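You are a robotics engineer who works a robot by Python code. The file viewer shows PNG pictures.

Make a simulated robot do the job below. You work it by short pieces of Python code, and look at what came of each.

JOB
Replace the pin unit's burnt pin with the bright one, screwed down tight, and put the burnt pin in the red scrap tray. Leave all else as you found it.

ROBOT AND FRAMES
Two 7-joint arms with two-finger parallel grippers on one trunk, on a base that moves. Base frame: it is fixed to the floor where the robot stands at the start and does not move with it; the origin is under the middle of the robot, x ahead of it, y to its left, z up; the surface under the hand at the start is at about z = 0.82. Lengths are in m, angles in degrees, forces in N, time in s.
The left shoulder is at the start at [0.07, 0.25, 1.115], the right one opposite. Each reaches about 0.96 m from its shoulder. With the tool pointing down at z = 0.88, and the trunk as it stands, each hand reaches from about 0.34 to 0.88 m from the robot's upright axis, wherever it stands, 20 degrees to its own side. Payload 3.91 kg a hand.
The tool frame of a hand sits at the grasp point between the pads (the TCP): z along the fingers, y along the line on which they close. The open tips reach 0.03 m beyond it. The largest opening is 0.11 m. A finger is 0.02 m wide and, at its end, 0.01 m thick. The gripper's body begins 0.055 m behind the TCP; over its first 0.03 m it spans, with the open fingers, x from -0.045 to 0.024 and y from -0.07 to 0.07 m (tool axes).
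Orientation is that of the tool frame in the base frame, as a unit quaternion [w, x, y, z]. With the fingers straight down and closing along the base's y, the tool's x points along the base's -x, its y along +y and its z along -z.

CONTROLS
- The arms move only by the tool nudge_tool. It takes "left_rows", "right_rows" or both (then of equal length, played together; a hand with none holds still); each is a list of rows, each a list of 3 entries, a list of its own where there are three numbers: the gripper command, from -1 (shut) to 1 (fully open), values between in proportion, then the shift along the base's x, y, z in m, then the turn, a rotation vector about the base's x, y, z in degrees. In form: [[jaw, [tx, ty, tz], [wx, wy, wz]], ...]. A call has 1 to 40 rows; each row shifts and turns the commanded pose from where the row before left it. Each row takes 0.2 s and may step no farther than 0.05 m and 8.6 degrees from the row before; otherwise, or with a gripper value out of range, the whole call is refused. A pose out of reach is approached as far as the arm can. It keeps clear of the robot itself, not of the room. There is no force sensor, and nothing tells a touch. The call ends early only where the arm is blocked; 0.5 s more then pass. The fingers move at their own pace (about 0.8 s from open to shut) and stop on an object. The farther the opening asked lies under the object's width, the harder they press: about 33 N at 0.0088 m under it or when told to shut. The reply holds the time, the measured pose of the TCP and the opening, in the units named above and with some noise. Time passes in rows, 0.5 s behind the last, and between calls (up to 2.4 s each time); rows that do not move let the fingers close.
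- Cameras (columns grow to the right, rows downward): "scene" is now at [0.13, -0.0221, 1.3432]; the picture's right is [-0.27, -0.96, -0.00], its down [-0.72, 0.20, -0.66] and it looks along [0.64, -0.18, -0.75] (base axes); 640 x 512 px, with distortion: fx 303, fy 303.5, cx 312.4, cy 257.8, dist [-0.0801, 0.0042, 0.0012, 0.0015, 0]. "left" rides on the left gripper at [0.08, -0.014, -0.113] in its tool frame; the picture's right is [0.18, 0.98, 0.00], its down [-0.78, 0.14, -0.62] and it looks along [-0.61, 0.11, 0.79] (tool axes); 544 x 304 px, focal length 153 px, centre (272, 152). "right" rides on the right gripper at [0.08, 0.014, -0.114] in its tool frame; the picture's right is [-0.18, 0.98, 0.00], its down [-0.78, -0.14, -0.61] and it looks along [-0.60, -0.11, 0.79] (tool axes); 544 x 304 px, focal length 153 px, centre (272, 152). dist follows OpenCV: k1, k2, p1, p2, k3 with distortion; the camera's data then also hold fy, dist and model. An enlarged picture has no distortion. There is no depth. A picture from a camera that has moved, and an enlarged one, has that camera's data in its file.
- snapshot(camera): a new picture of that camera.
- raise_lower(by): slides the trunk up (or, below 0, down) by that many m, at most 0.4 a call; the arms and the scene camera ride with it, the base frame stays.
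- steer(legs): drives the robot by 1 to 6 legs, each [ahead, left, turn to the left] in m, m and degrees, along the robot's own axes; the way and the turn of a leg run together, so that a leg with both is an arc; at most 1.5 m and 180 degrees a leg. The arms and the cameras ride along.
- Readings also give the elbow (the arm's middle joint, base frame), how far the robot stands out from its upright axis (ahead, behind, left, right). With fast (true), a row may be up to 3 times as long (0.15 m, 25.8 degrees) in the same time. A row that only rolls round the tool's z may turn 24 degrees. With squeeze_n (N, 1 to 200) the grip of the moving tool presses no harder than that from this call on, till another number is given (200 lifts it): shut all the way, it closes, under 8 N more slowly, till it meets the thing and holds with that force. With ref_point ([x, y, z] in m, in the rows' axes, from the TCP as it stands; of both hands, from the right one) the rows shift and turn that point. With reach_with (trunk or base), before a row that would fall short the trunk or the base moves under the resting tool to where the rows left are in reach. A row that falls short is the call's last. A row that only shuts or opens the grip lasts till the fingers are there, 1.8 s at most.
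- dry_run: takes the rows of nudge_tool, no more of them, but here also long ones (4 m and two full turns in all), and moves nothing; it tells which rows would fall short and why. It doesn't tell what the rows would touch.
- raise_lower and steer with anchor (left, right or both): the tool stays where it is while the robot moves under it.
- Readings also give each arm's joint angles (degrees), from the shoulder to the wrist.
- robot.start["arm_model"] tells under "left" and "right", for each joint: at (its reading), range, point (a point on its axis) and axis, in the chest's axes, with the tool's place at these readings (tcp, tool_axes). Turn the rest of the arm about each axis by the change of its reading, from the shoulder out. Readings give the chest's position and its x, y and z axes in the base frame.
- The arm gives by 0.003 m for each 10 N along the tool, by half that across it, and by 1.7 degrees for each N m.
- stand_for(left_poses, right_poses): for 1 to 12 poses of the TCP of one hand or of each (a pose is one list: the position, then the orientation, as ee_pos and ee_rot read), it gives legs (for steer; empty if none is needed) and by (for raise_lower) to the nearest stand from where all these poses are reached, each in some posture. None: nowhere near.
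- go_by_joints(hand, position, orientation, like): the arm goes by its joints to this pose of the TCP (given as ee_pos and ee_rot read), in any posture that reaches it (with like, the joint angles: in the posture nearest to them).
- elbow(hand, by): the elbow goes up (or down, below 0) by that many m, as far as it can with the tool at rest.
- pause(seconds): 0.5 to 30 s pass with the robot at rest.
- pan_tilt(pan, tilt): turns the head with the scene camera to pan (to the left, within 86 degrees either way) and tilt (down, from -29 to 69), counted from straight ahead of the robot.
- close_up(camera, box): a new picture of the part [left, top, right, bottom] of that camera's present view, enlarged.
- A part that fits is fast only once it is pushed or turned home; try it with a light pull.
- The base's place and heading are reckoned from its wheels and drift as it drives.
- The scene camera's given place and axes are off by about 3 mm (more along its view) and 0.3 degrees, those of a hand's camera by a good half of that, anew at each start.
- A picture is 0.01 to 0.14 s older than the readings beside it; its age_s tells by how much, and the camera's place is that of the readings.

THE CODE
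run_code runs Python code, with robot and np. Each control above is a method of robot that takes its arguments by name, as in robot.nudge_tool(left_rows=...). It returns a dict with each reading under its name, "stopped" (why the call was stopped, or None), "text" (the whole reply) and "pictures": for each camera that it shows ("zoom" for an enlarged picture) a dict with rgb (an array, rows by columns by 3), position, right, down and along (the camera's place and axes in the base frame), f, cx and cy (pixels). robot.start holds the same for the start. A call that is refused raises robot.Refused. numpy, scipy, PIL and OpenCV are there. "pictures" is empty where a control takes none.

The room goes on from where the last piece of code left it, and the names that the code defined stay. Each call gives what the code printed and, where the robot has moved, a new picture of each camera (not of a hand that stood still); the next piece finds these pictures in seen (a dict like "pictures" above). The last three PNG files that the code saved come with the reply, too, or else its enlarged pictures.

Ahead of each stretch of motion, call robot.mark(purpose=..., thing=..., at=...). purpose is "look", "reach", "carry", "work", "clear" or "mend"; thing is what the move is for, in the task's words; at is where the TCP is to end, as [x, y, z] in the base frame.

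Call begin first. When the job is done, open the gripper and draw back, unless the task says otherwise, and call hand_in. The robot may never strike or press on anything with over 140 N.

Request:
begin()

```text
The code runs in /workdir/runs/start0.
time_s: 0.0
left_ee_pos: [0.4983, 0.0537, 1.0865]
left_ee_rot: [-0.001, 0.0, 1.0, 0.001]
left_grip_width: 0.1102
left_joint angles: [102.8, 26.5, -80.2, 106.3, -74.5, 101.3, -97.6]
left_elbow: [0.4257, 0.4102, 1.1973]
right_ee_pos: [0.4485, -0.3638, 1.1038]
right_ee_rot: [0.0, -0.001, 1.0, 0.001]
right_grip_width: 0.1101
right_joint angles: [-12.2, 126.6, 23.0, 117.9, -54.9, 79.9, -143.8]
right_elbow: [0.1407, -0.5653, 1.347]
trunk travel left (down, up): [-0.55, 0.39]
robot x, y, heading: [-0.0013, -0.0006, -0.0]
stands out: [0.543, 0.29, 0.48, 0.656]
chest position: [0.0035, -0.0006, 1.1133]
chest axes: [[1.0, 0.0, -0.0033], [0.0, 1.0, 0.001], [0.0033, -0.001, 1.0]]
head pan, tilt: [-15.4, 48.6]
at 0 s; pictures: scene, right, left
```

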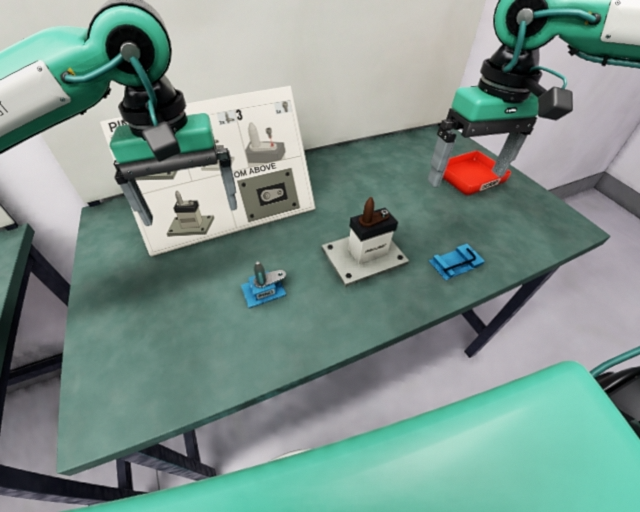

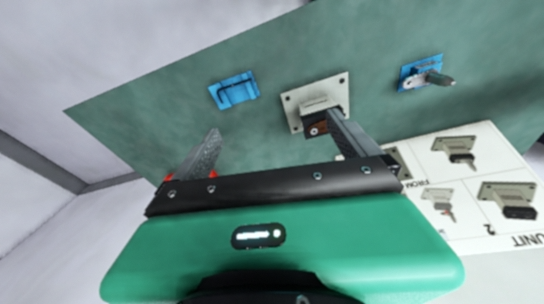

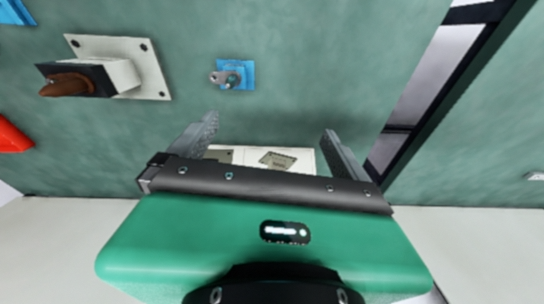

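```python
from PIL import Image
import json
def save(p,name):
    Image.fromarray(np.asarray(p['rgb']).astype('uint8')).save(name)
print(robot.start.keys())
for k,v in robot.start['pictures'].items():
    print(k,{a:b for a,b in v.items() if a!='rgb'})
Z={}
for n,b in dict(board=[90,70,330,262],unit=[310,180,430,292],spare=[225,245,305,315]).items():
    r=robot.close_up(camera='scene',box=b)
    Z[n]=r['pictures']['zoom']
    print({a:b for a,b in Z[n].items() if a!='rgb'},Z[n]['rgb'].shape)
    save(Z[n],n+'.png')
```

```text
dict_keys(['stopped', 'text', 'time_s', 'left_ee_pos', 'left_ee_rot', 'left_grip_width', 'left_joint angles', 'left_elbow', 'right_ee_pos', 'right_ee_rot', 'right_grip_width', 'right_joint angles', 'right_elbow', 'trunk travel left (down, up)', 'robot x, y, heading', 'stands out', 'chest position', 'chest axes', 'head pan, tilt', 'pictures', 'arm_model'])
scene {'position': array([ 0.13  , -0.0221,  1.3432]), 'right': array([-2.66e-01, -9.64e-01, -1.00e-04]), 'down': array([-0.725 ,  0.2001, -0.659 ]), 'along': array([ 0.6353, -0.1752, -0.7521]), 'f': 303.0, 'cx': 312.4, 'cy': 257.8, 'fy': 303.5, 'dist': array([-0.0801,  0.0042,  0.0012,  0.0015,  0.    ]), 'model': 'radial', 'age_s': 0.042}
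right {'position': array([ 0.3692, -0.3497,  1.2177]), 'right': array([0.1784, 0.984 , 0.001 ]), 'down': array([ 0.7764, -0.1414,  0.6142]), 'along': array([ 0.6045, -0.1088, -0.7892]), 'f': 152.6, 'cx': 272.0, 'cy': 152.0, 'age_s': 0.031}
left {'position': array([0.4192, 0.0385, 1.1988]), 'right': array([-0.179 ,  0.9839,  0.0015]), 'down': array([0.775 , 0.1401, 0.6163]), 'along': array([ 0.6061,  0.1114, -0.7875]), 'f': 152.6, 'cx': 272.0, 'cy': 152.0, 'age_s': 0.035}
{'position': array([ 0.13  , -0.0221,  1.3432]), 'right': array([-2.66e-01, -9.64e-01, -1.00e-04]), 'down': array([-0.725 ,  0.2001, -0.659 ]), 'along': array([ 0.6353, -0.1752, -0.7521]), 'f': 738.0, 'cx': 595.6, 'cy': 501.7, 'age_s': 0.042} (512, 640, 3)
{'position': array([ 0.13  , -0.0221,  1.3432]), 'right': array([-2.66e-01, -9.64e-01, -1.00e-04]), 'down': array([-0.725 ,  0.2001, -0.659 ]), 'along': array([ 0.6353, -0.1752, -0.7521]), 'f': 1365.0, 'cx': 56.1, 'cy': 356.5, 'age_s': 0.042} (512, 640, 3)
{'position': array([ 0.13  , -0.0221,  1.3432]), 'right': array([-2.66e-01, -9.64e-01, -1.00e-04]), 'down': array([-0.725 ,  0.2001, -0.659 ]), 'along': array([ 0.6353, -0.1752, -0.7521]), 'f': 2197.0, 'cx': 667.0, 'cy': 93.6, 'age_s': 0.042} (512, 640, 3)
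at 0 s; pictures: board.png, unit.png, spare.png
```

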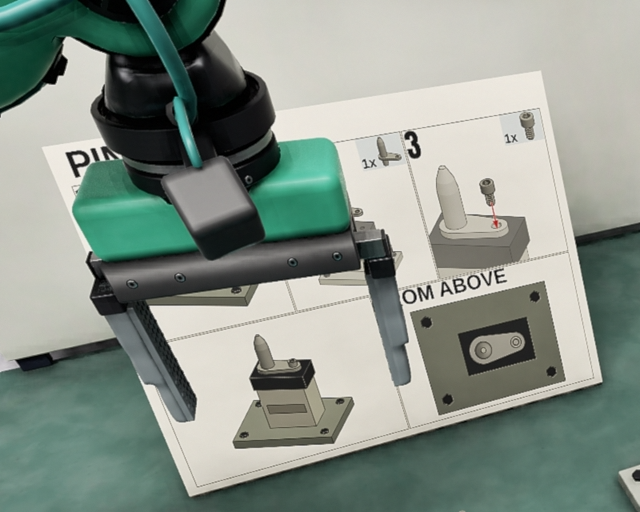

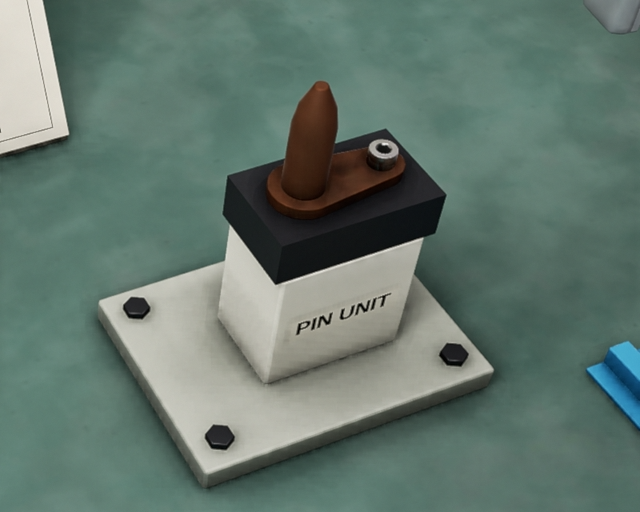

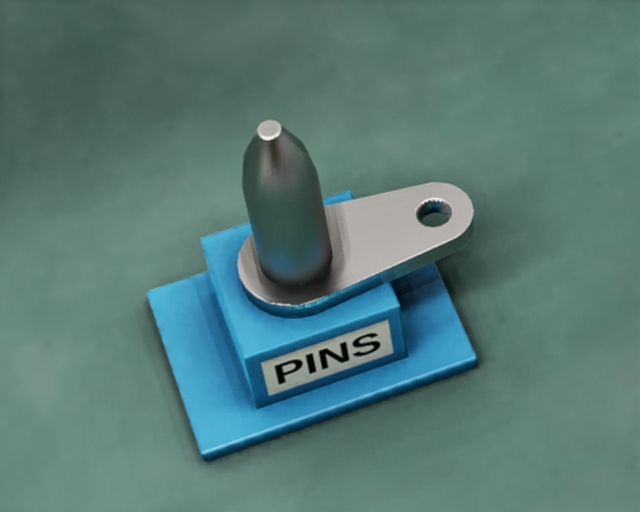

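```python
for n,c,b in [('holder','scene',[422,232,492,288]),('tray','scene',[430,135,520,207]),('board_r','right',[370,110,544,260])]:
    r=robot.close_up(camera=c,box=b)
    Z[n]=r['pictures']['zoom']
    print({a:b for a,b in Z[n].items() if a!='rgb'},Z[n]['rgb'].shape)
    save(Z[n],n+'.png')
print(robot.start['arm_model'])
```

```text
{'position': array([ 0.13  , -0.0221,  1.3432]), 'right': array([-2.66e-01, -9.64e-01, -1.00e-04]), 'down': array([-0.725 ,  0.2001, -0.659 ]), 'along': array([ 0.6353, -0.1752, -0.7521]), 'f': 2618.0, 'cx': -955.7, 'cy': 237.9, 'age_s': 0.042} (512, 640, 3)
{'position': array([ 0.13  , -0.0221,  1.3432]), 'right': array([-2.66e-01, -9.64e-01, -1.00e-04]), 'down': array([-0.725 ,  0.2001, -0.659 ]), 'along': array([ 0.6353, -0.1752, -0.7521]), 'f': 1942.8, 'cx': -764.0, 'cy': 836.9, 'age_s': 0.042} (512, 640, 3)
{'position': array([ 0.3692, -0.3497,  1.2177]), 'right': array([0.1784, 0.984 , 0.001 ]), 'down': array([ 0.7764, -0.1414,  0.6142]), 'along': array([ 0.6045, -0.1088, -0.7892]), 'f': 309.2, 'cx': -7.3, 'cy': 85.1, 'age_s': 0.031} (304, 544, 3)
{'left': {'at': [102.84, 26.49, -80.22, 106.3, -74.46, 101.34, -97.61], 'range': [[-66.0, 170.0], [-23.0, 147.0], [-147.0, 147.0], [2.0, 144.0], [-164.0, 164.0], [-115.0, 115.0], [-172.0, 172.0]], 'point': [[0.0663, 0.1755, 0.0004], [0.0663, 0.2511, 0.0003], [0.1709, 0.3046, 0.0245], [0.4229, 0.4119, 0.0862], [0.4572, 0.3005, 0.115], [0.4897, 0.0561, 0.1649], [0.49, 0.056, 0.1099]], 'axis': [[0.0, -1.0, 0.001], [-0.2255, 0.001, 0.9743], [-0.872, -0.4462, -0.2014], [0.296, -0.153, -0.9428], [-0.1294, 0.9716, -0.1983], [0.9911, 0.1332, 0.0055], [-0.0056, 0.0011, 1.0]], 'slides': [False, False, False, False, False, False, False], 'tcp': [0.4908, 0.0559, -0.0251], 'tool_axes': [[-1.0, -0.0008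, -0.0056], [-0.0008, 1.0, -0.0011], [0.0056, -0.0011, -1.0]]}, 'right': {'at': [-12.18, 126.61, 22.99, 117.94, -54.88, 79.86, -143.76], 'range': [[-66.0, 170.0], [-23.0, 147.0], [-147.0, 147.0], [2.0, 144.0], [-164.0, 164.0], [-115.0, 115.0], [-172.0, 172.0]], 'point': [[0.0663, -0.1733, 0.0007], [0.0663, -0.2489, 0.0008], [0.0812, -0.3452, 0.0709], [0.1352, -0.5651, 0.2368], [0.2405, -0.5082, 0.2278], [0.4405, -0.3618, 0.1846], [0.4409, -0.3619, 0.1296]], 'axis': [[0.0, -1.0, 0.001], [-0.9782, 0.0002, 0.2077], [0.1239, -0.8021, 0.5842], [-0.2286, 0.5498, 0.8034], [0.795, 0.5817, -0.1719], [-0.5911, 0.8066, -0.004], [0.0058, -0.0008, -1.0]], 'slides': [False, False, False, False, False, False, False], 'tcp': [0.4416, -0.362, -0.0054], 'tool_axes': [[-1.0, 0.0001, -0.0058], [0.0001, 1.0, -0.0008], [0.0058, -0.0008, -1.0]]}}
at 0 s; pictures: holder.png, tray.png, board_r.png
```

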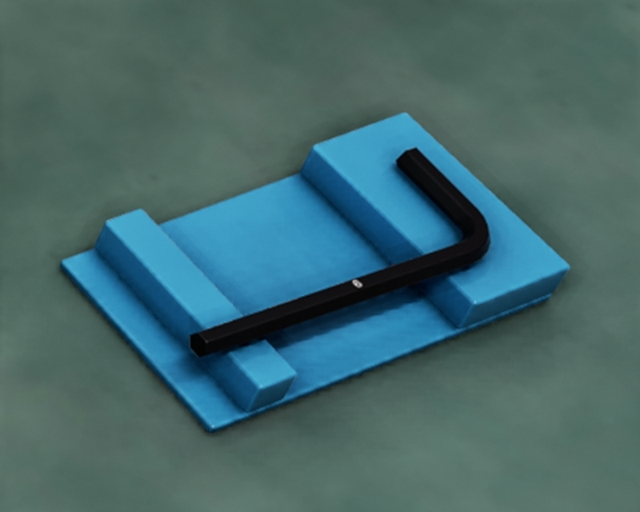

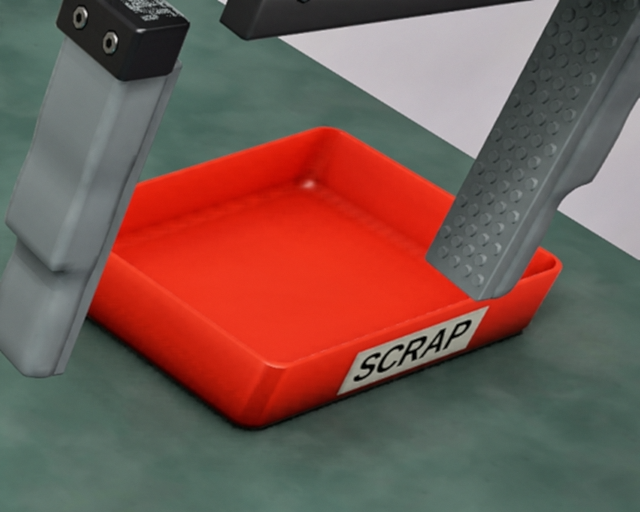

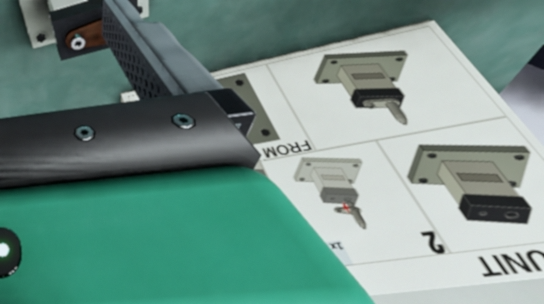

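```python
import cv2
def zoom(n,c,b,show=True):
    r=robot.close_up(camera=c,box=[int(round(x)) for x in b])
    Z[n]=r['pictures']['zoom']
    if show: save(Z[n],n+'.png')
    return Z[n]
def ray(p,u,v):
    if 'dist' in p and p.get('dist') is not None:
        K=np.array([[p['f'],0,p['cx']],[0,p['fy'],p['cy']],[0,0,1.]])
        x,y=cv2.undistortPoints(np.array([[[u,v]]],float),K,np.array(p['dist']))[0,0]
    else:
        x=(u-p['cx'])/p['f'];y=(v-p['cy'])/p['f']
    d=np.array(p['along'])+x*np.array(p['right'])+y*np.array(p['down'])
    return np.array(p['position']),d/np.linalg.norm(d)
def onz(p,u,v,z):
    o,d=ray(p,u,v);return o+d*(z-o[2])/d[2]
def proj(p,X):
    X=np.atleast_2d(X)-p['position']
    x=X@p['right']/(X@p['along']);y=X@p['down']/(X@p['along'])
    if 'dist' in p:
        k1,k2,p1,p2,k3=p['dist'];r2=x*x+y*y;g=1+k1*r2+k2*r2*r2
        x,y=x*g+2*p1*x*y+p2*(r2+2*x*x),y*g+p1*(r2+2*y*y)+2*p2*x*y
    return np.squeeze(np.c_[p['cx']+p['f']*x,p['cy']+p.get('fy',p['f'])*y])
def tri(*obs):
    A=np.zeros((3,3));b=np.zeros(3);rs=[]
    for p,u,v in obs:
        o,d=ray(p,u,v);M=np.eye(3)-np.outer(d,d);A+=M;b+=M@o;rs.append((o,M))
    X=np.linalg.solve(A,b)
    return X,[round(float(np.linalg.norm(M@(X-o)))*1000,2) for o,M in rs]
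np.set_printoptions(precision=4,suppress=True)
zoom('unitL','left',[25,22,185,112]);zoom('unitR','right',[260,62,400,142]);zoom('keyR','right',[188,65,278,115])
```

```text
at 0 s; pictures: unitL.png, unitR.png, keyR.png
```

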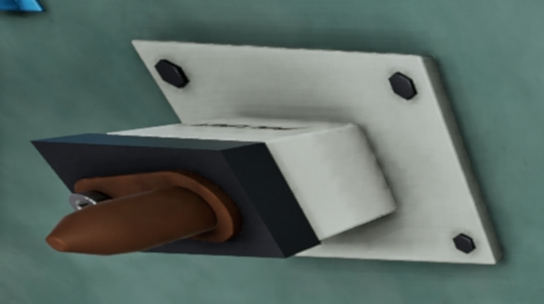

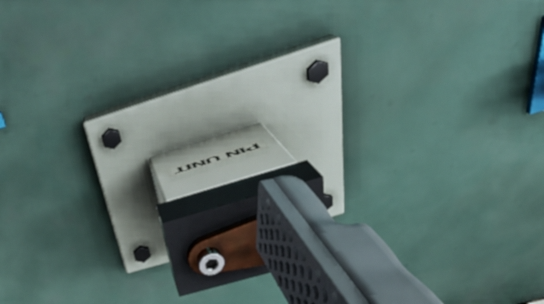

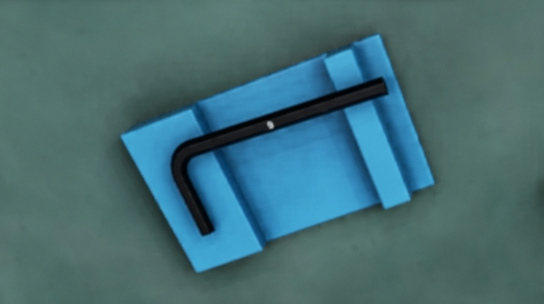

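```python
zoom('spareL','left',[188,50,278,100]);zoom('spareR','right',[380,48,470,98]);zoom('head','scene',[348,192,408,240])
```

```text
at 0 s; pictures: spareL.png, spareR.png, head.png
```

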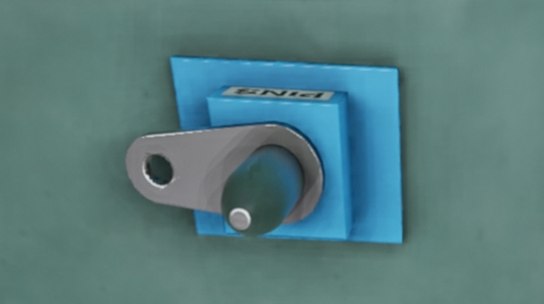

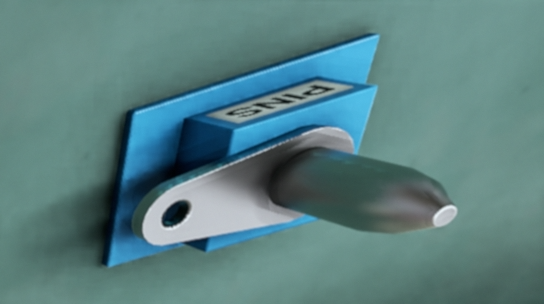

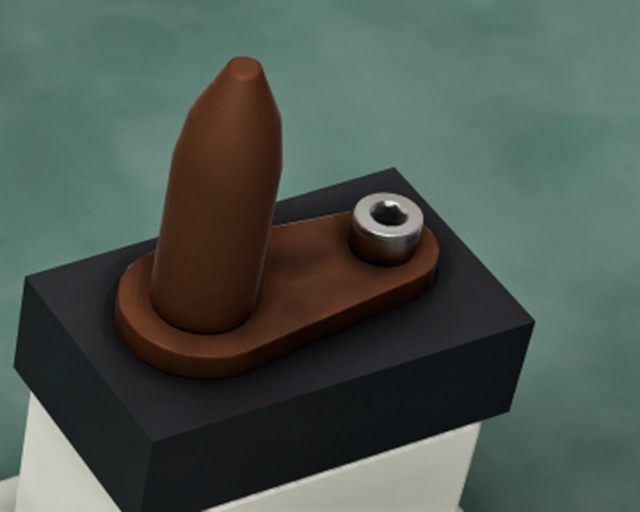

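```python
print('screw top',tri((Z['head'],388,213),(Z['unitR'],211,264),(Z['unitL'],82,202)))
print('screw top',tri((Z['head'],388,213),(Z['unitR'],211,264)))
print('old tip',tri((Z['head'],244,69),(Z['unitL'],54,243)))
print('blk FL',tri((Z['head'],153,441),(Z['unitL'],221,151)))
print('blk BL',tri((Z['head'],26,277),(Z['unitL'],286,257)))
print('blk FR',tri((Z['head'],534,321),(Z['unitL'],31,141),(Z['unitR'],162,221)))
print('blk BR',tri((Z['head'],394,168),(Z['unitR'],180,295)))
print('bolt FL',tri((Z['unit'],220,435),(Z['unitL'],403,86),(Z['unitR'],318,71)))
print('bolt FR',tri((Z['unit'],454,353),(Z['unitL'],170,73),(Z['unitR'],111,138)))
print('bolt BL',tri((Z['unit'],136,306),(Z['unitL'],463,244)))
print('new tip',tri((Z['spare'],269,130),(Z['spareL'],239,218),(Z['spareR'],445,215)))
print('new hole',tri((Z['spare'],434,212),(Z['spareL'],157,169),(Z['spareR'],176,213)))
print('stand FL',tri((Z['spare'],203,456),(Z['spareL'],398,69),(Z['spareR'],379,35)))
print('stand top FL',tri((Z['spare'],246,358),(Z['spareL'],338,102),(Z['spareR'],376,87)))
print('key long end',tri((Z['holder'],197,345),(Z['keyR'],385,86)))
print('key short end',tri((Z['holder'],406,157),(Z['keyR'],208,233)))
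print('key 6',tri((Z['holder'],357,283),(Z['keyR'],270,125)))
print('holder corner',tri((Z['holder'],570,267),(Z['keyR'],121,136)),tri((Z['holder'],405,113),(Z['keyR'],197,272)),tri((Z['holder'],61,263),(Z['keyR'],434,184)),tri((Z['holder'],211,430),(Z['keyR'],379,35)))
```

```text
screw top (array([ 0.5424, -0.2908,  0.9451]), [4.26, 2.54, 2.25])
screw top (array([ 0.5462, -0.2911,  0.942 ]), [2.99, 2.99])
old tip (array([ 0.5349, -0.246 ,  0.9964]), [0.58, 0.58])
blk FL (array([ 0.5091, -0.2269,  0.9354]), [0.17, 0.17])
blk BL (array([ 0.5556, -0.2189,  0.9373]), [0.52, 0.52])
blk FR (array([ 0.5218, -0.314 ,  0.9301]), [3.5, 0.46, 3.31])
blk BR (array([ 0.5727, -0.3069,  0.9288]), [2.9, 2.9])
bolt FL (array([ 0.4864, -0.2028,  0.8374]), [3.44, 0.68, 3.23])
bolt FR (array([ 0.504 , -0.3319,  0.8374]), [3.62, 0.62, 3.13])
bolt BL (array([ 0.5705, -0.1853,  0.8481]), [0.65, 0.65])
new tip (array([ 0.5063, -0.0235,  0.9124]), [3.65, 2.03, 2.96])
new hole (array([ 0.512 , -0.0634,  0.8577]), [3.8, 1.85, 3.15])
stand FL (array([0.4723, 0.0118, 0.8249]), [3.43, 2.25, 2.63])
stand top FL (array([ 0.4822, -0.0051,  0.851 ]), [3.51, 1.84, 2.63])
key long end (array([ 0.4455, -0.4087,  0.8361]), [2.94, 2.94])
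key short end (array([ 0.4872, -0.4963,  0.8367]), [2.83, 2.83])
key 6 (array([ 0.4501, -0.4554,  0.8403]), [2.87, 2.87])
holder corner (array([ 0.4445, -0.5163,  0.8345]), [2.7, 2.7]) (array([ 0.5037, -0.5088,  0.8334]), [2.86, 2.86]) (array([ 0.4894, -0.4009,  0.8202]), [2.78, 2.78]) (array([ 0.4302, -0.4087,  0.8208]), [2.74, 2.74])
at 0 s; pictures: none, as the robot has not moved
```

```python
zoom('fingL','scene',[105,150,255,235]);zoom('fingR','scene',[415,115,535,195]);zoom('keyend','scene',[436,244,480,279])
rs=[robot.snapshot(camera='right') for i in range(8)]
print(rs[0].keys())
for r in rs: print(r.get('time_s'),r.get('right_ee_pos'),r.get('right_ee_rot'),r['pictures']['right']['position'],r['pictures']['right']['along'])
print(rs[0]['text'])
```

```text
dict_keys(['stopped', 'text', 'taken', 'pictures'])
None None None [ 0.3692 -0.3497  1.2177] [ 0.6045 -0.1088 -0.7892]
None None None [ 0.3692 -0.3497  1.2177] [ 0.6045 -0.1088 -0.7892]
None None None [ 0.3692 -0.3497  1.2177] [ 0.6045 -0.1088 -0.7892]
None None None [ 0.3692 -0.3497  1.2177] [ 0.6045 -0.1088 -0.7892]
None None None [ 0.3692 -0.3497  1.2177] [ 0.6045 -0.1088 -0.7892]
None None None [ 0.3692 -0.3497  1.2177] [ 0.6045 -0.1088 -0.7892]
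None None None [ 0.3692 -0.3497  1.2177] [ 0.6045 -0.1088 -0.7892]
None None None [ 0.3692 -0.3497  1.2177] [ 0.6045 -0.1088 -0.7892]
taken
at 0 s; pictures: fingL.png, fingR.png, keyend.png
```

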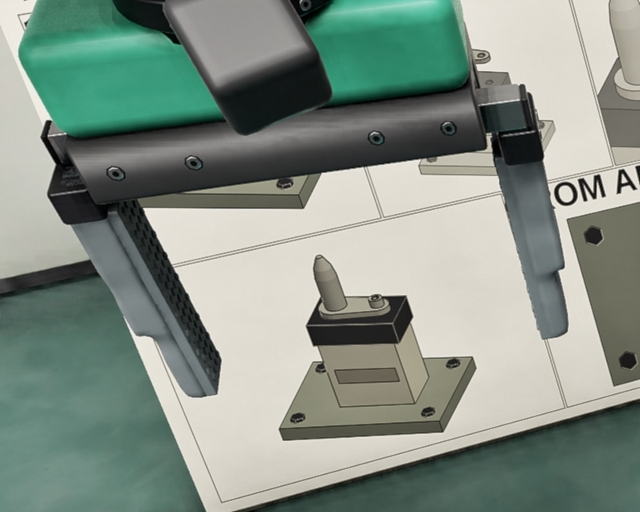

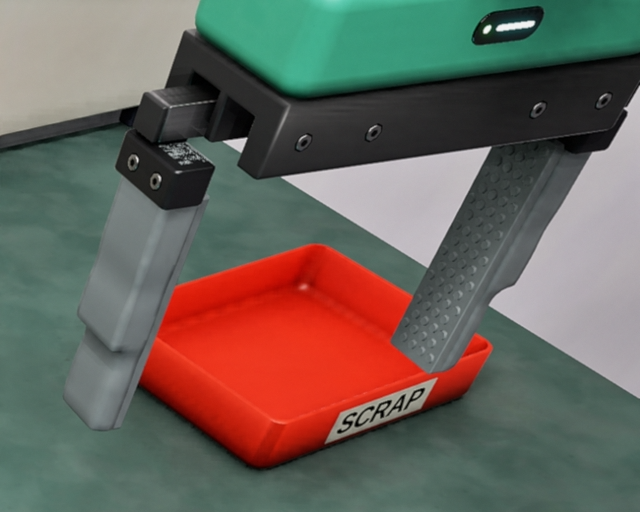

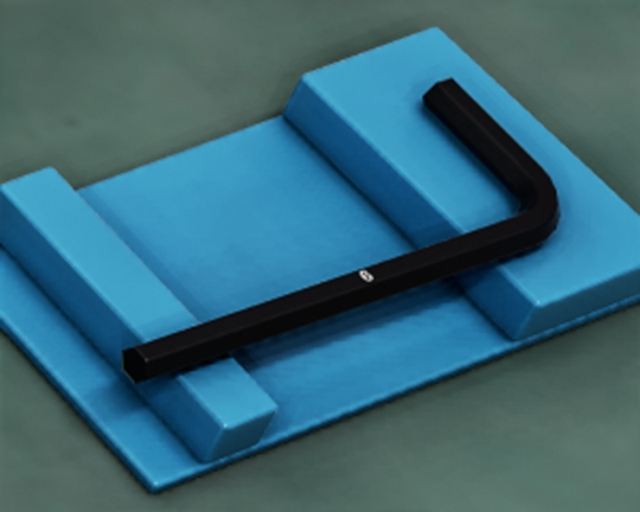

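```python
def rect(p,c,half,n=500,gam=1.0):
    # top view: picture up = +x, picture left = +y
    s=np.linspace(half,-half,n)
    Xg,Yg=np.meshgrid(c[0]+s,c[1]+s,indexing='ij')
    uv=proj(p,np.c_[Xg.ravel(),Yg.ravel(),np.full(n*n,c[2])]).astype('float32')
    im=cv2.remap(np.asarray(p['rgb']).astype('uint8'),uv[:,0].reshape(n,n),uv[:,1].reshape(n,n),cv2.INTER_CUBIC)
    return (255*(im/255.)**gam).astype('uint8')
def crop(p,u,v,h,k=6,gam=1.0):
    M=np.array([[k,0,-(u-h)*k],[0,k,-(v-h)*k]],float)
    im=cv2.warpAffine(np.asarray(p['rgb']).astype('uint8'),M,(int(2*h*k),int(2*h*k)),flags=cv2.INTER_CUBIC)
    return (255*(im/255.)**gam).astype('uint8')
def sv(ims,name):
    Image.fromarray(np.hstack(ims)).save(name)
zoom('scrR','right',[292,118,338,144],False)
c1=onz(Z['head'],388,213,0.944);c2=onz(Z['unitR'],211,264,0.944);print(c1,c2)
sv([rect(Z['head'],c1,0.009),rect(Z['scrR'],c2,0.009)],'a.png')
sv([crop(Z['keyend'],140,360,40,6,0.45),crop(Z['keyend'],445,100,40,6,0.45),crop(Z['keyend'],530,215,40,6,0.45)],'b.png')
ck=np.array([0.465,-0.457,0.836])
sv([rect(Z['holder'],ck,0.07,600,0.6),rect(Z['keyR'],ck,0.07,600,0.6)],'c.png')
```

```text
[ 0.548  -0.2898  0.944 ] [ 0.5416 -0.2929  0.944 ]
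at 0 s; pictures: a.png, b.png, c.png
```

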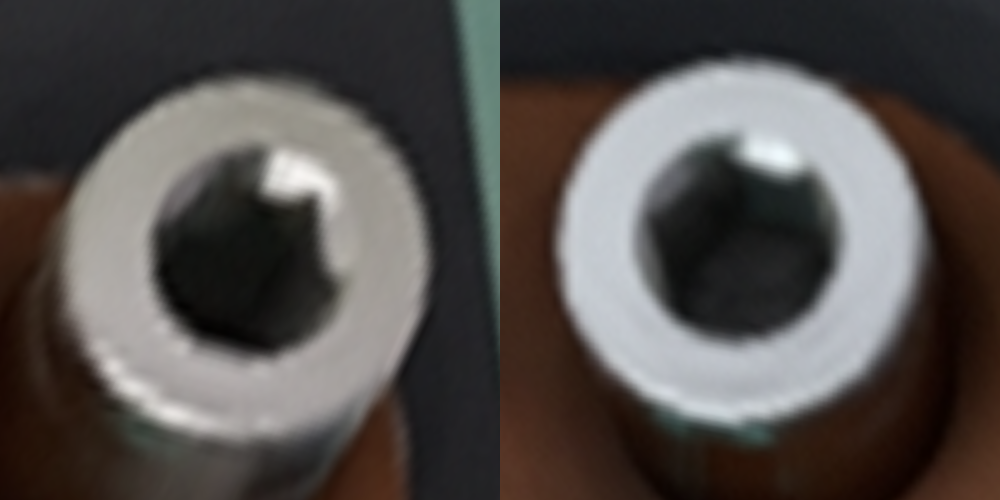

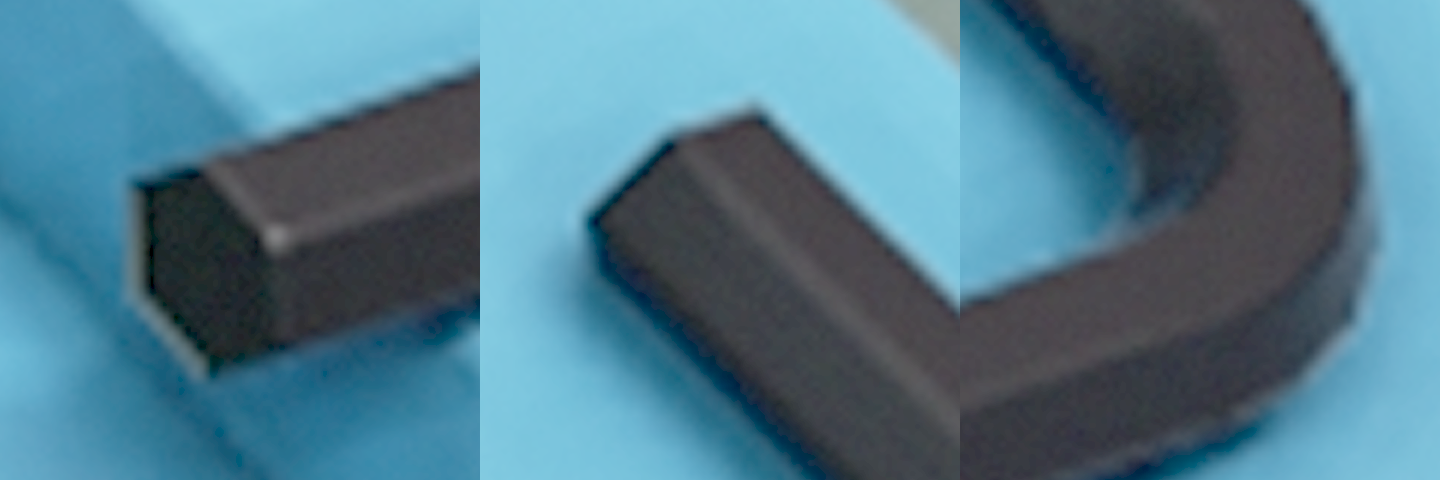

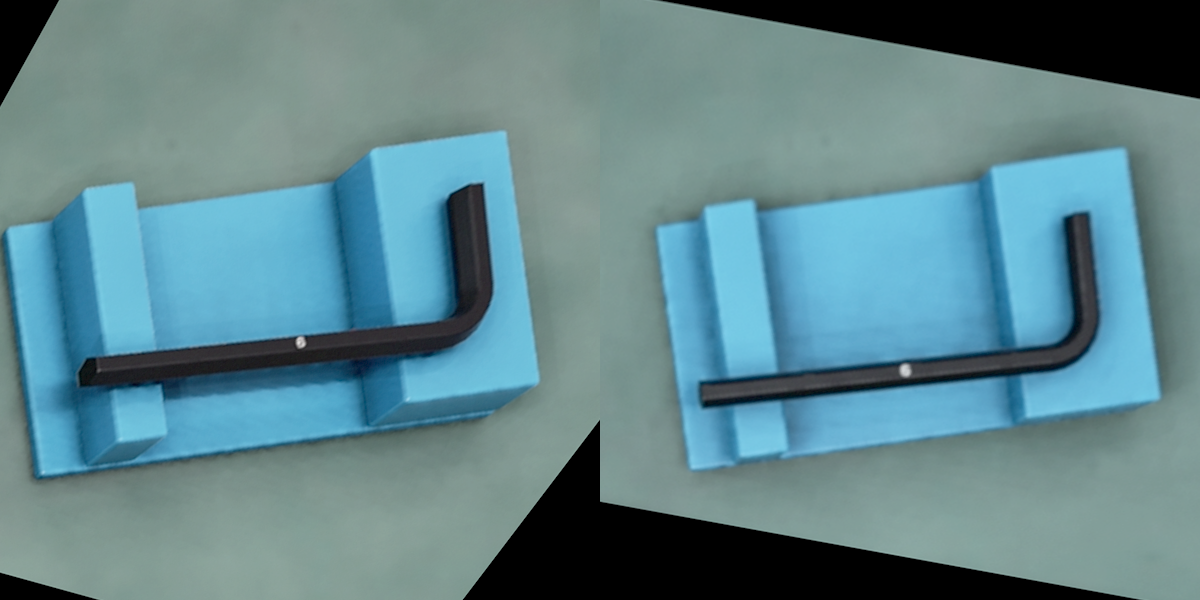

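```python
from scipy.spatial.transform import Rotation as Rot, Slerp
from scipy.optimize import least_squares
AM=robot.start['arm_model']
S={k:v for k,v in robot.start.items()}
def q2R(q): return Rot.from_quat([q[1],q[2],q[3],q[0]]).as_matrix()
def R2q(R):
    q=Rot.from_matrix(R).as_quat();return [float(q[3]),float(q[0]),float(q[1]),float(q[2])]
def fk(h,q,st=None,pts=False):
    st=st or S
    m=AM[h];R=np.eye(3);t=np.zeros(3);P=[]
    for i in range(7):
        a=np.array(m['axis'][i]);a=a/np.linalg.norm(a);p=np.array(m['point'][i])
        P.append(R@p+t)
        Ri=Rot.from_rotvec(a*np.radians(q[i]-m['at'][i])).as_matrix()
        t=R@(p-Ri@p)+t;R=R@Ri
    C=np.array(st['chest axes']).T;c=np.array(st['chest position'])
    pos=C@(R@np.array(m['tcp'])+t)+c;Rt=C@R@np.array(m['tool_axes']).T
    if pts: return pos,Rt,[C@p+c for p in P]
    return pos,Rt
def ik(h,pos,R,q0,w=2e-4):
    lo,hi=np.array(AM[h]['range']).T
    def f(q):
        p,Rr=fk(h,q);return np.r_[(p-pos)*10,Rot.from_matrix(Rr@R.T).as_rotvec()*2,w*(q-q0)]
    r=least_squares(f,np.clip(q0,lo+3.1,hi-3.1),bounds=(lo+3,hi-3));return r.x,np.linalg.norm(r.fun[:6])
def az(a): return np.array([np.cos(np.radians(a)),np.sin(np.radians(a)),0.])
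def Rz(a): return Rot.from_euler('z',a,degrees=True).as_matrix()
def Rdown(a):  # tool down, tool x at azimuth a
    x=az(a);z=np.array([0,0,-1.]);return np.c_[x,np.cross(z,x),z]
def Rwr(phi,sg=1): # wrench pose, lever azimuth phi
    x=-az(phi)*sg;y=np.array([0,0,1.])*sg;return np.c_[x,y,np.cross(x,y)]
for h in ['left','right']: print(fk(h,S[h+'_joint angles']))
scr=np.array([0.543,-0.291,0.944])
kp=np.array([0.447,-0.441,0.857])
rng=np.random.default_rng(0)
def sols(h,pos,R,n=25):
    lo,hi=np.array(AM[h]['range']).T;out=[]
    for i in range(n):
        q,e=ik(h,pos,R,lo+(hi-lo)*rng.random(7),1e-5)
        if e<5e-3: out.append(q)
    for q in sorted(out,key=lambda q:q[6]): print(np.round(q),fk(h,q,pts=True)[2][3])
print('pick A');sols('right',kp,Rdown(-84),14)
print('pick B');sols('right',kp,Rdown(96),14)
print('wr A');sols('right',scr+0.06*az(-46)-0.022*az(44)+[0,0,0.031],Rwr(-46),14)
print('wr B');sols('right',scr+0.06*az(-46)-0.022*az(44)+[0,0,0.031],Rwr(-46,-1),14)
```

```text
(array([0.4944, 0.0552, 1.0865]), array([[-1.    , -0.0012,  0.0025],
       [-0.0012,  1.    , -0.001 ],
       [-0.0025, -0.001 , -1.    ]]))
(array([ 0.4452, -0.3628,  1.1061]), array([[-1.    , -0.0002,  0.0023],
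       [-0.0002,  1.    , -0.0001],
       [-0.0023, -0.0001, -1.    ]]))
pick A
[ 53.  81. -61. 119.  82. -86. -60.] [ 0.1374 -0.6424  1.0755]
[112. -20. 125. 119.  83.  57.  -6.] [ 0.4283 -0.1281  1.2447]
[-34. 144. -10. 119. -54.  28. 104.] [ 0.2677 -0.4875  1.3679]
[  13.   60.   -6.  119. -113.  111.  113.] [ 0.1341 -0.5957  0.9228]
[  16.   68.  -13.  119. -107.  103.  116.] [ 0.131  -0.6178  0.9685]
[ 116.   80. -129.  119.  -93.   76.  121.] [ 0.1489 -0.6414  1.1379]
[-52. 102.  37. 119. -91.  73. 121.] [ 0.154  -0.6385  1.1584]
pick B
[  13.   59.   -5.  119. -113.  112.  -67.] [ 0.1349 -0.5916  0.9157]
[ 44.  80. -50. 119. -99.  88. -60.] [ 0.1357 -0.6414  1.0634]
[ 100.   82. -112.  119.  -94.   79.  -59.] [ 0.1449 -0.6429  1.1199]
[-56. 101.  42. 119. -92.  74. -59.] [ 0.1518 -0.6398  1.1502]
[112. -20. 125. 119. -97. -57.  -6.] [ 0.4281 -0.1295  1.2465]
[  13.   59.   -5.  119.   67. -112.  113.] [ 0.135  -0.5916  0.9158]
[ 128.   78. -144.  119.   89.  -72.  121.] [ 0.1545 -0.6382  1.1602]
wr A
[  -1.   68.   -6.  114.  -33.   20. -169.] [ 0.0884 -0.6185  0.9589]
[  -1.   68.   -6.  114.  -33.   20. -169.] [ 0.0884 -0.6185  0.9589]
[ -63.   98.   38.  114. -124.  -27.  -66.] [ 0.1379 -0.6438  1.1307]
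[ -63.   98.   38.  114. -124.  -27.  -66.] [ 0.1378 -0.6439  1.1305]
[ 100.   84. -123.  114. -130.  -25.  -62.] [ 0.13   -0.6455  1.113 ]
[  77.   85.  -98.  114. -135.  -23.  -57.] [ 0.1239 -0.646   1.098 ]
[ -1.  67.  -5. 114. 144. -20.  13.] [ 0.0877 -0.616   0.953 ]
[ 18.   5.  35. 114.  78. -86.  42.] [ 0.2103 -0.2983  0.7417]
[  5.  33.  17. 114.  96. -53.  44.] [ 0.116  -0.4699  0.7824]
[  5.  31.  18. 114.  95. -55.  44.] [ 0.1205 -0.4591  0.7761]
[ 68.  85. -89. 114.  43.  22. 124.] [ 0.122  -0.6461  1.0931]
[  3.  74. -14. 114.  -8.  17. 169.] [ 0.0954 -0.6334  1.0022]
wr B
[  21.    2.   38.  114.   75.  -90. -139.] [ 0.2268 -0.2749  0.746 ]
[ 111.   83. -135.  114.   54.   26.  -64.] [ 0.1345 -0.6446  1.1235]
[  98.   84. -121.  114.   50.   24.  -61.] [ 0.1294 -0.6456  1.1116]
[ 26.  83. -43. 114.  28.  19. -43.] [ 0.1111 -0.6445  1.062 ]
[  1.  72. -10. 114. -19.  18.  -1.] [ 0.092  -0.628   0.9845]
[  37.  -13.   56.  114. -120.  112.   32.] [ 0.3145 -0.1734  0.8058]
[  87.   85. -109.  114. -133.  -23.  121.] [ 0.1264 -0.6459  1.1044]
[  43.   84.  -62.  114. -144.  -20.  130.] [ 0.1162 -0.6457  1.0773]
at 0 s; pictures: none, as the robot has not moved
```

```python
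CMD={h:dict(p=np.array(S[h+'_ee_pos'],float),R=Rdown(180),w=0.11) for h in ['left','right']}
LOG=[]
def jaw(w): return float(np.clip(2*w/0.11-1,-1,1))
def ease(n,a=0.25):
    t=(np.arange(n)+0.5)/n
    v=np.minimum(1,np.minimum(t,1-t)/a+0.15);s=np.cumsum(v);return s/s[-1]
def path(h,wps,vmax=0.04,wmax=8.4,n=None,a=0.2,start=None,smooth=0.0):
    """wps: list of (pos,R,width); returns poses sampled along one flowing path"""
    c=start or CMD[h]
    P=[c['p']];Rs=[c['R']];W=[c['w']]
    for p,R,w in wps:
        P.append(P[-1] if p is None else np.array(p,float));Rs.append(Rs[-1] if R is None else R);W.append(W[-1] if w is None else w)
    P=np.array(P);RR=Rot.from_matrix(np.array(Rs))
    d=[max(np.linalg.norm(P[i+1]-P[i])/vmax,np.degrees((RR[i+1]*RR[i].inv()).magnitude())/wmax,1e-3) for i in range(len(wps))]
    T=np.r_[0,np.cumsum(d)]
    if n is None:
        n=max(1,int(np.ceil(T[-1])))
        while np.max(np.diff(np.r_[0,ease(n,a)]))*T[-1]>1.0001: n+=1
    s=np.clip(ease(n,a)*T[-1],0,T[-1]);sl=Slerp(T,RR);out=[]
    for t in s:
        hw=min(smooth,t,T[-1]-t);tt=np.linspace(t-hw,t+hw,9)
        out.append((np.array([np.interp(tt,T,P[:,k]).mean() for k in range(3)]),sl(t).as_matrix(),float(np.interp(t,T,W))))
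    return out
def torows(h,poses,start=None):
    c=start or CMD[h];p,R=c['p'],c['R'];rows=[]
    for p2,R2,w in poses:
        rows.append([jaw(w),[float(x) for x in p2-p],[float(x) for x in Rot.from_matrix(R2@R.T).as_rotvec(degrees=True)]]);p,R=p2,R2
    return rows
def meas(h,r=None):
    r=r or S;return np.array(r[h+'_ee_pos']),q2R(r[h+'_ee_rot'])
def report(h):
    p,R=meas(h);c=CMD[h]
    print(h,'pos',p,'err mm',np.round((p-c['p'])*1000,2),'deg',np.round(Rot.from_matrix(R@c['R'].T).as_rotvec(degrees=True),2),'w',S[h+'_grip_width'],'q',S[h+'_joint angles'])
def run(left=None,right=None,quiet=False,**kw):
    ps={h:list(v) for h,v in (('left',left),('right',right)) if v}
    n=max(len(v) for v in ps.values())
    for v in ps.values(): v+= [v[-1]]*(n-len(v))
    k=int(np.ceil(n/40));m=int(np.ceil(n/k))
    for i in range(0,n,m):
        r=robot.nudge_tool(**{h+'_rows':torows(h,v[i:i+m]) for h,v in ps.items()},**kw)
        S.update({a:b for a,b in r.items() if a!='pictures'})
        for h,v in ps.items():
            p,R,w=v[i:i+m][-1];CMD[h]=dict(p=p,R=R,w=w)
        LOG.append(({h:dict(CMD[h]) for h in CMD},{a:b for a,b in r.items() if a!='pictures'}))
        if r['stopped']: print('STOPPED',r['stopped'],r['text']);break
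    if not quiet:
        print('t',S['time_s'],'rows',n,'chest',S['chest position'],S['robot x, y, heading'])
        for h in ps: report(h)
    return r
def L(x): return [round(float(a),4) for a in x]
kh=np.array([0.4475,-0.4415,0.915])
p0=CMD['right']['p']
wps=[(p0+(kh-p0)*f,Rdown(180-264*f),0.11-0.08*f) for f in (1/3,2/3,1)]
pp=path('right',wps,a=0.1);print(len(pp))
print(robot.dry_run(right_rows=torows('right',pp))['text'])
# carry
pw=scr+0.06*az(-46)-0.022*az(44)+[0,0,0.05]
cp=[(kp,Rdown(-84),0.03),(kp+[0,0,0.08],Rdown(-84),0.0)]
sl=Slerp([0,1],Rot.from_matrix([Rdown(-84),Rwr(-46)]))
cp2=[(kp+[0,0,0.08]+(pw-kp-[0,0,0.08])*f,sl(f).as_matrix(),0) for f in np.linspace(0.1,1,10)]
cp3=[(scr+0.06*az(f)-0.022*az(f+90)+[0,0,0.03],Rwr(f),0) for f in (-46,-30,-15,0,14)]
print(robot.dry_run(right_rows=torows('right',[(w[0],w[1],w[2]) for w in wps]+cp+cp2+cp3))['text'])
q=np.array([-52,102,37,119,-91,73,121.])
for p,R,w in cp+cp2+cp3:
    q,e=ik('right',p,R,q,2e-3);print(np.round(q),round(e,4),R[:,2])
```

```text
34
every row is in reach
every row is in reach
[-52. 102.  37. 119. -91.  73. 121.] 0.0001 [ 0.  0. -1.]
[-44. 100.  42. 120. -85.  84. 120.] 0.0018 [ 0.  0. -1.]
[-46. 101.  43. 113. -73.  82. 124.] 0.002 [-0.0651  0.1817 -0.9812]
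[-48. 102.  44. 108. -62.  79. 128.] 0.0017 [-0.0934  0.3655 -0.9261]
[-50. 102.  44. 104. -51.  76. 132.] 0.0015 [-0.0827  0.5383 -0.8387]
[-52. 101.  44. 102. -41.  71. 137.] 0.0013 [-0.034   0.6878 -0.7251]
[-55. 100.  45. 101. -31.  66. 141.] 0.0013 [ 0.0494  0.8033 -0.5936]
[-57.  99.  45. 101. -21.  59. 145.] 0.0014 [ 0.1616  0.8766 -0.4533]
[-59.  97.  45. 103. -11.  51. 147.] 0.0018 [ 0.2944  0.9025 -0.3144]
[-62.  96.  45. 106.   1.  41. 147.] 0.0031 [ 0.4385  0.8791 -0.1867]
[-63.  95.  44. 111.  18.  31. 141.] 0.0082 [ 0.5836  0.8082 -0.0794]
[-63.  96.  42. 115.  49.  24. 122.] 0.0223 [0.7193 0.6947 0.    ]
[-63.  98.  38. 114.  56.  27. 115.] 0.0065 [ 0.7193  0.6947 -0.    ]
[-60. 108.  31. 103.  41.  45. 132.] 0.008 [ 0.5    0.866 -0.   ]
[-63. 119.  29.  93.  36.  62. 138.] 0.0054 [ 0.2588  0.9659 -0.    ]
[-63. 134.  19.  83.  41.  82. 136.] 0.0159 [0. 1. 0.]
[-63. 144.  11.  77.  42.  95. 133.] 0.1531 [-0.2419  0.9703  0.    ]
at 0 s; pictures: scene
```

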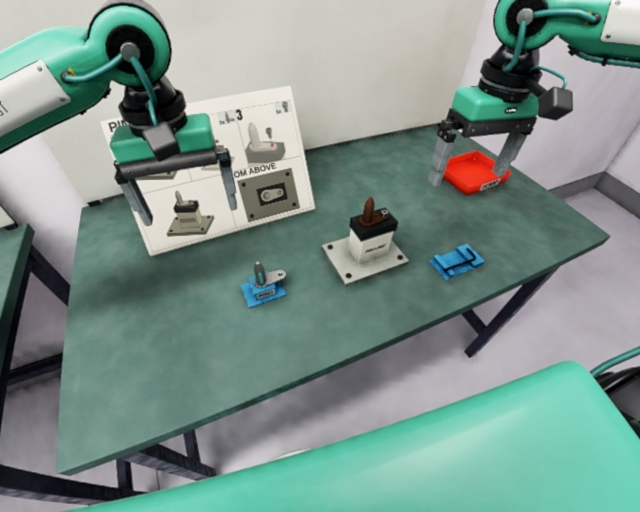

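```python
robot.mark(purpose='reach',thing='hex key',at=L(kp))
r=run(right=pp)
print(r['text'])
```

```text
t 8.3 rows 34 chest [0.0039, -0.0008, 1.1154] [-0.0013, -0.0006, -0.0]
right pos [ 0.4466 -0.4427  0.917 ] err mm [-0.9 -1.2  2. ] deg [ 0.01 -0.16  0.24] w 0.0294 q [-22.2, 133.5, -5.4, 120.2, -62.8, 45.3, 109.7]
time_s: 8.3
left_ee_pos: [0.4981, 0.0536, 1.0866]
left_ee_rot: [-0.001, 0.0, 1.0, 0.001]
left_grip_width: 0.1102
left_joint angles: [102.8, 26.5, -80.3, 106.4, -74.5, 101.3, -97.6]
left_elbow: [0.4257, 0.4102, 1.1973]
right_ee_pos: [0.4466, -0.4427, 0.917]
right_ee_rot: [-0.001, 0.745, -0.668, 0.001]
right_grip_width: 0.0294
right_joint angles: [-22.2, 133.5, -5.4, 120.2, -62.8, 45.3, 109.7]
right_elbow: [0.1923, -0.5424, 1.3664]
right joints allow a turn about the tool's z of: [70.0, -290.0]
trunk travel left (down, up): [-0.55, 0.39]
robot x, y, heading: [-0.0013, -0.0006, -0.0]
stands out: [0.543, 0.29, 0.48, 0.626]
chest position: [0.0039, -0.0008, 1.1154]
chest axes: [[1.0, 0.0, -0.0034], [0.0, 1.0, 0.001], [0.0034, -0.001, 1.0]]
head pan, tilt: [-15.4, 48.6]
at 8 s; pictures: scene, right
```

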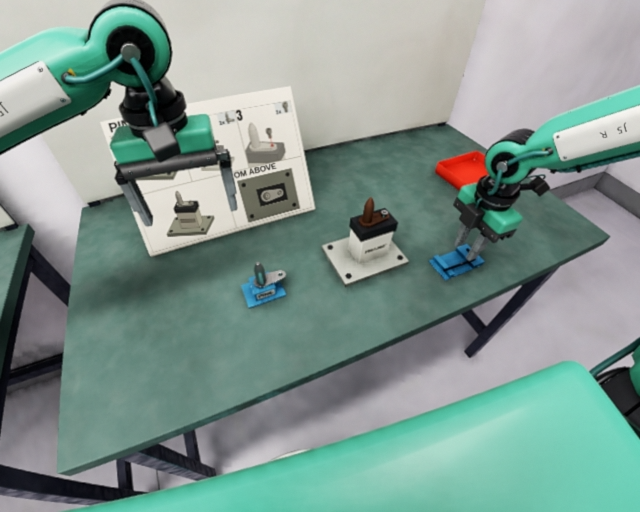

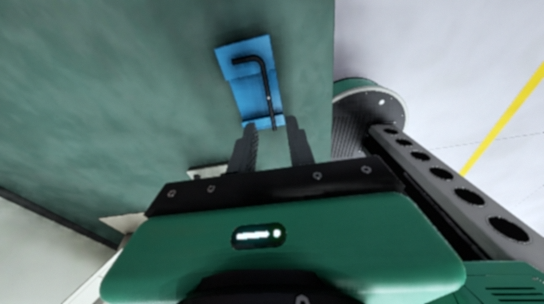

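```python
print({a:b for a,b in seen['right'].items() if a!='rgb'});print({a:b for a,b in seen['scene'].items() if a!='rgb'})
def camrel(h,p):
    t,R=meas(h);return R.T@(p['position']-t),R.T@p['right'],R.T@p['down'],R.T@p['along']
print(camrel('right',seen['right']))
zoom('k2','right',[195,28,303,88]);zoom('k3','right',[215,82,323,142]);zoom('k4','scene',[420,212,507,282])
```

```text
{'position': array([ 0.4409, -0.5223,  1.0295]), 'right': array([-0.9974,  0.0711, -0.0018]), 'down': array([0.055 , 0.7863, 0.6155]), 'along': array([ 0.0452,  0.6138, -0.7882]), 'f': 152.6, 'cx': 272.0, 'cy': 152.0, 'age_s': 0.022}
{'position': array([ 0.1301, -0.0222,  1.3441]), 'right': array([-0.266 , -0.964 , -0.0001]), 'down': array([-0.7251,  0.2001, -0.6589]), 'along': array([ 0.6352, -0.1752, -0.7522]), 'f': 303.0, 'cx': 312.4, 'cy': 257.8, 'fy': 303.5, 'dist': array([-0.0801,  0.0042,  0.0012,  0.0015,  0.    ]), 'model': 'radial', 'age_s': 0.033}
(array([ 0.0785,  0.014 , -0.1125]), array([-0.1791,  0.9838, -0.001 ]), array([-0.7756, -0.1419, -0.6152]), array([-0.6054, -0.1094,  0.7884]))
at 8 s; pictures: k2.png, k3.png, k4.png
```

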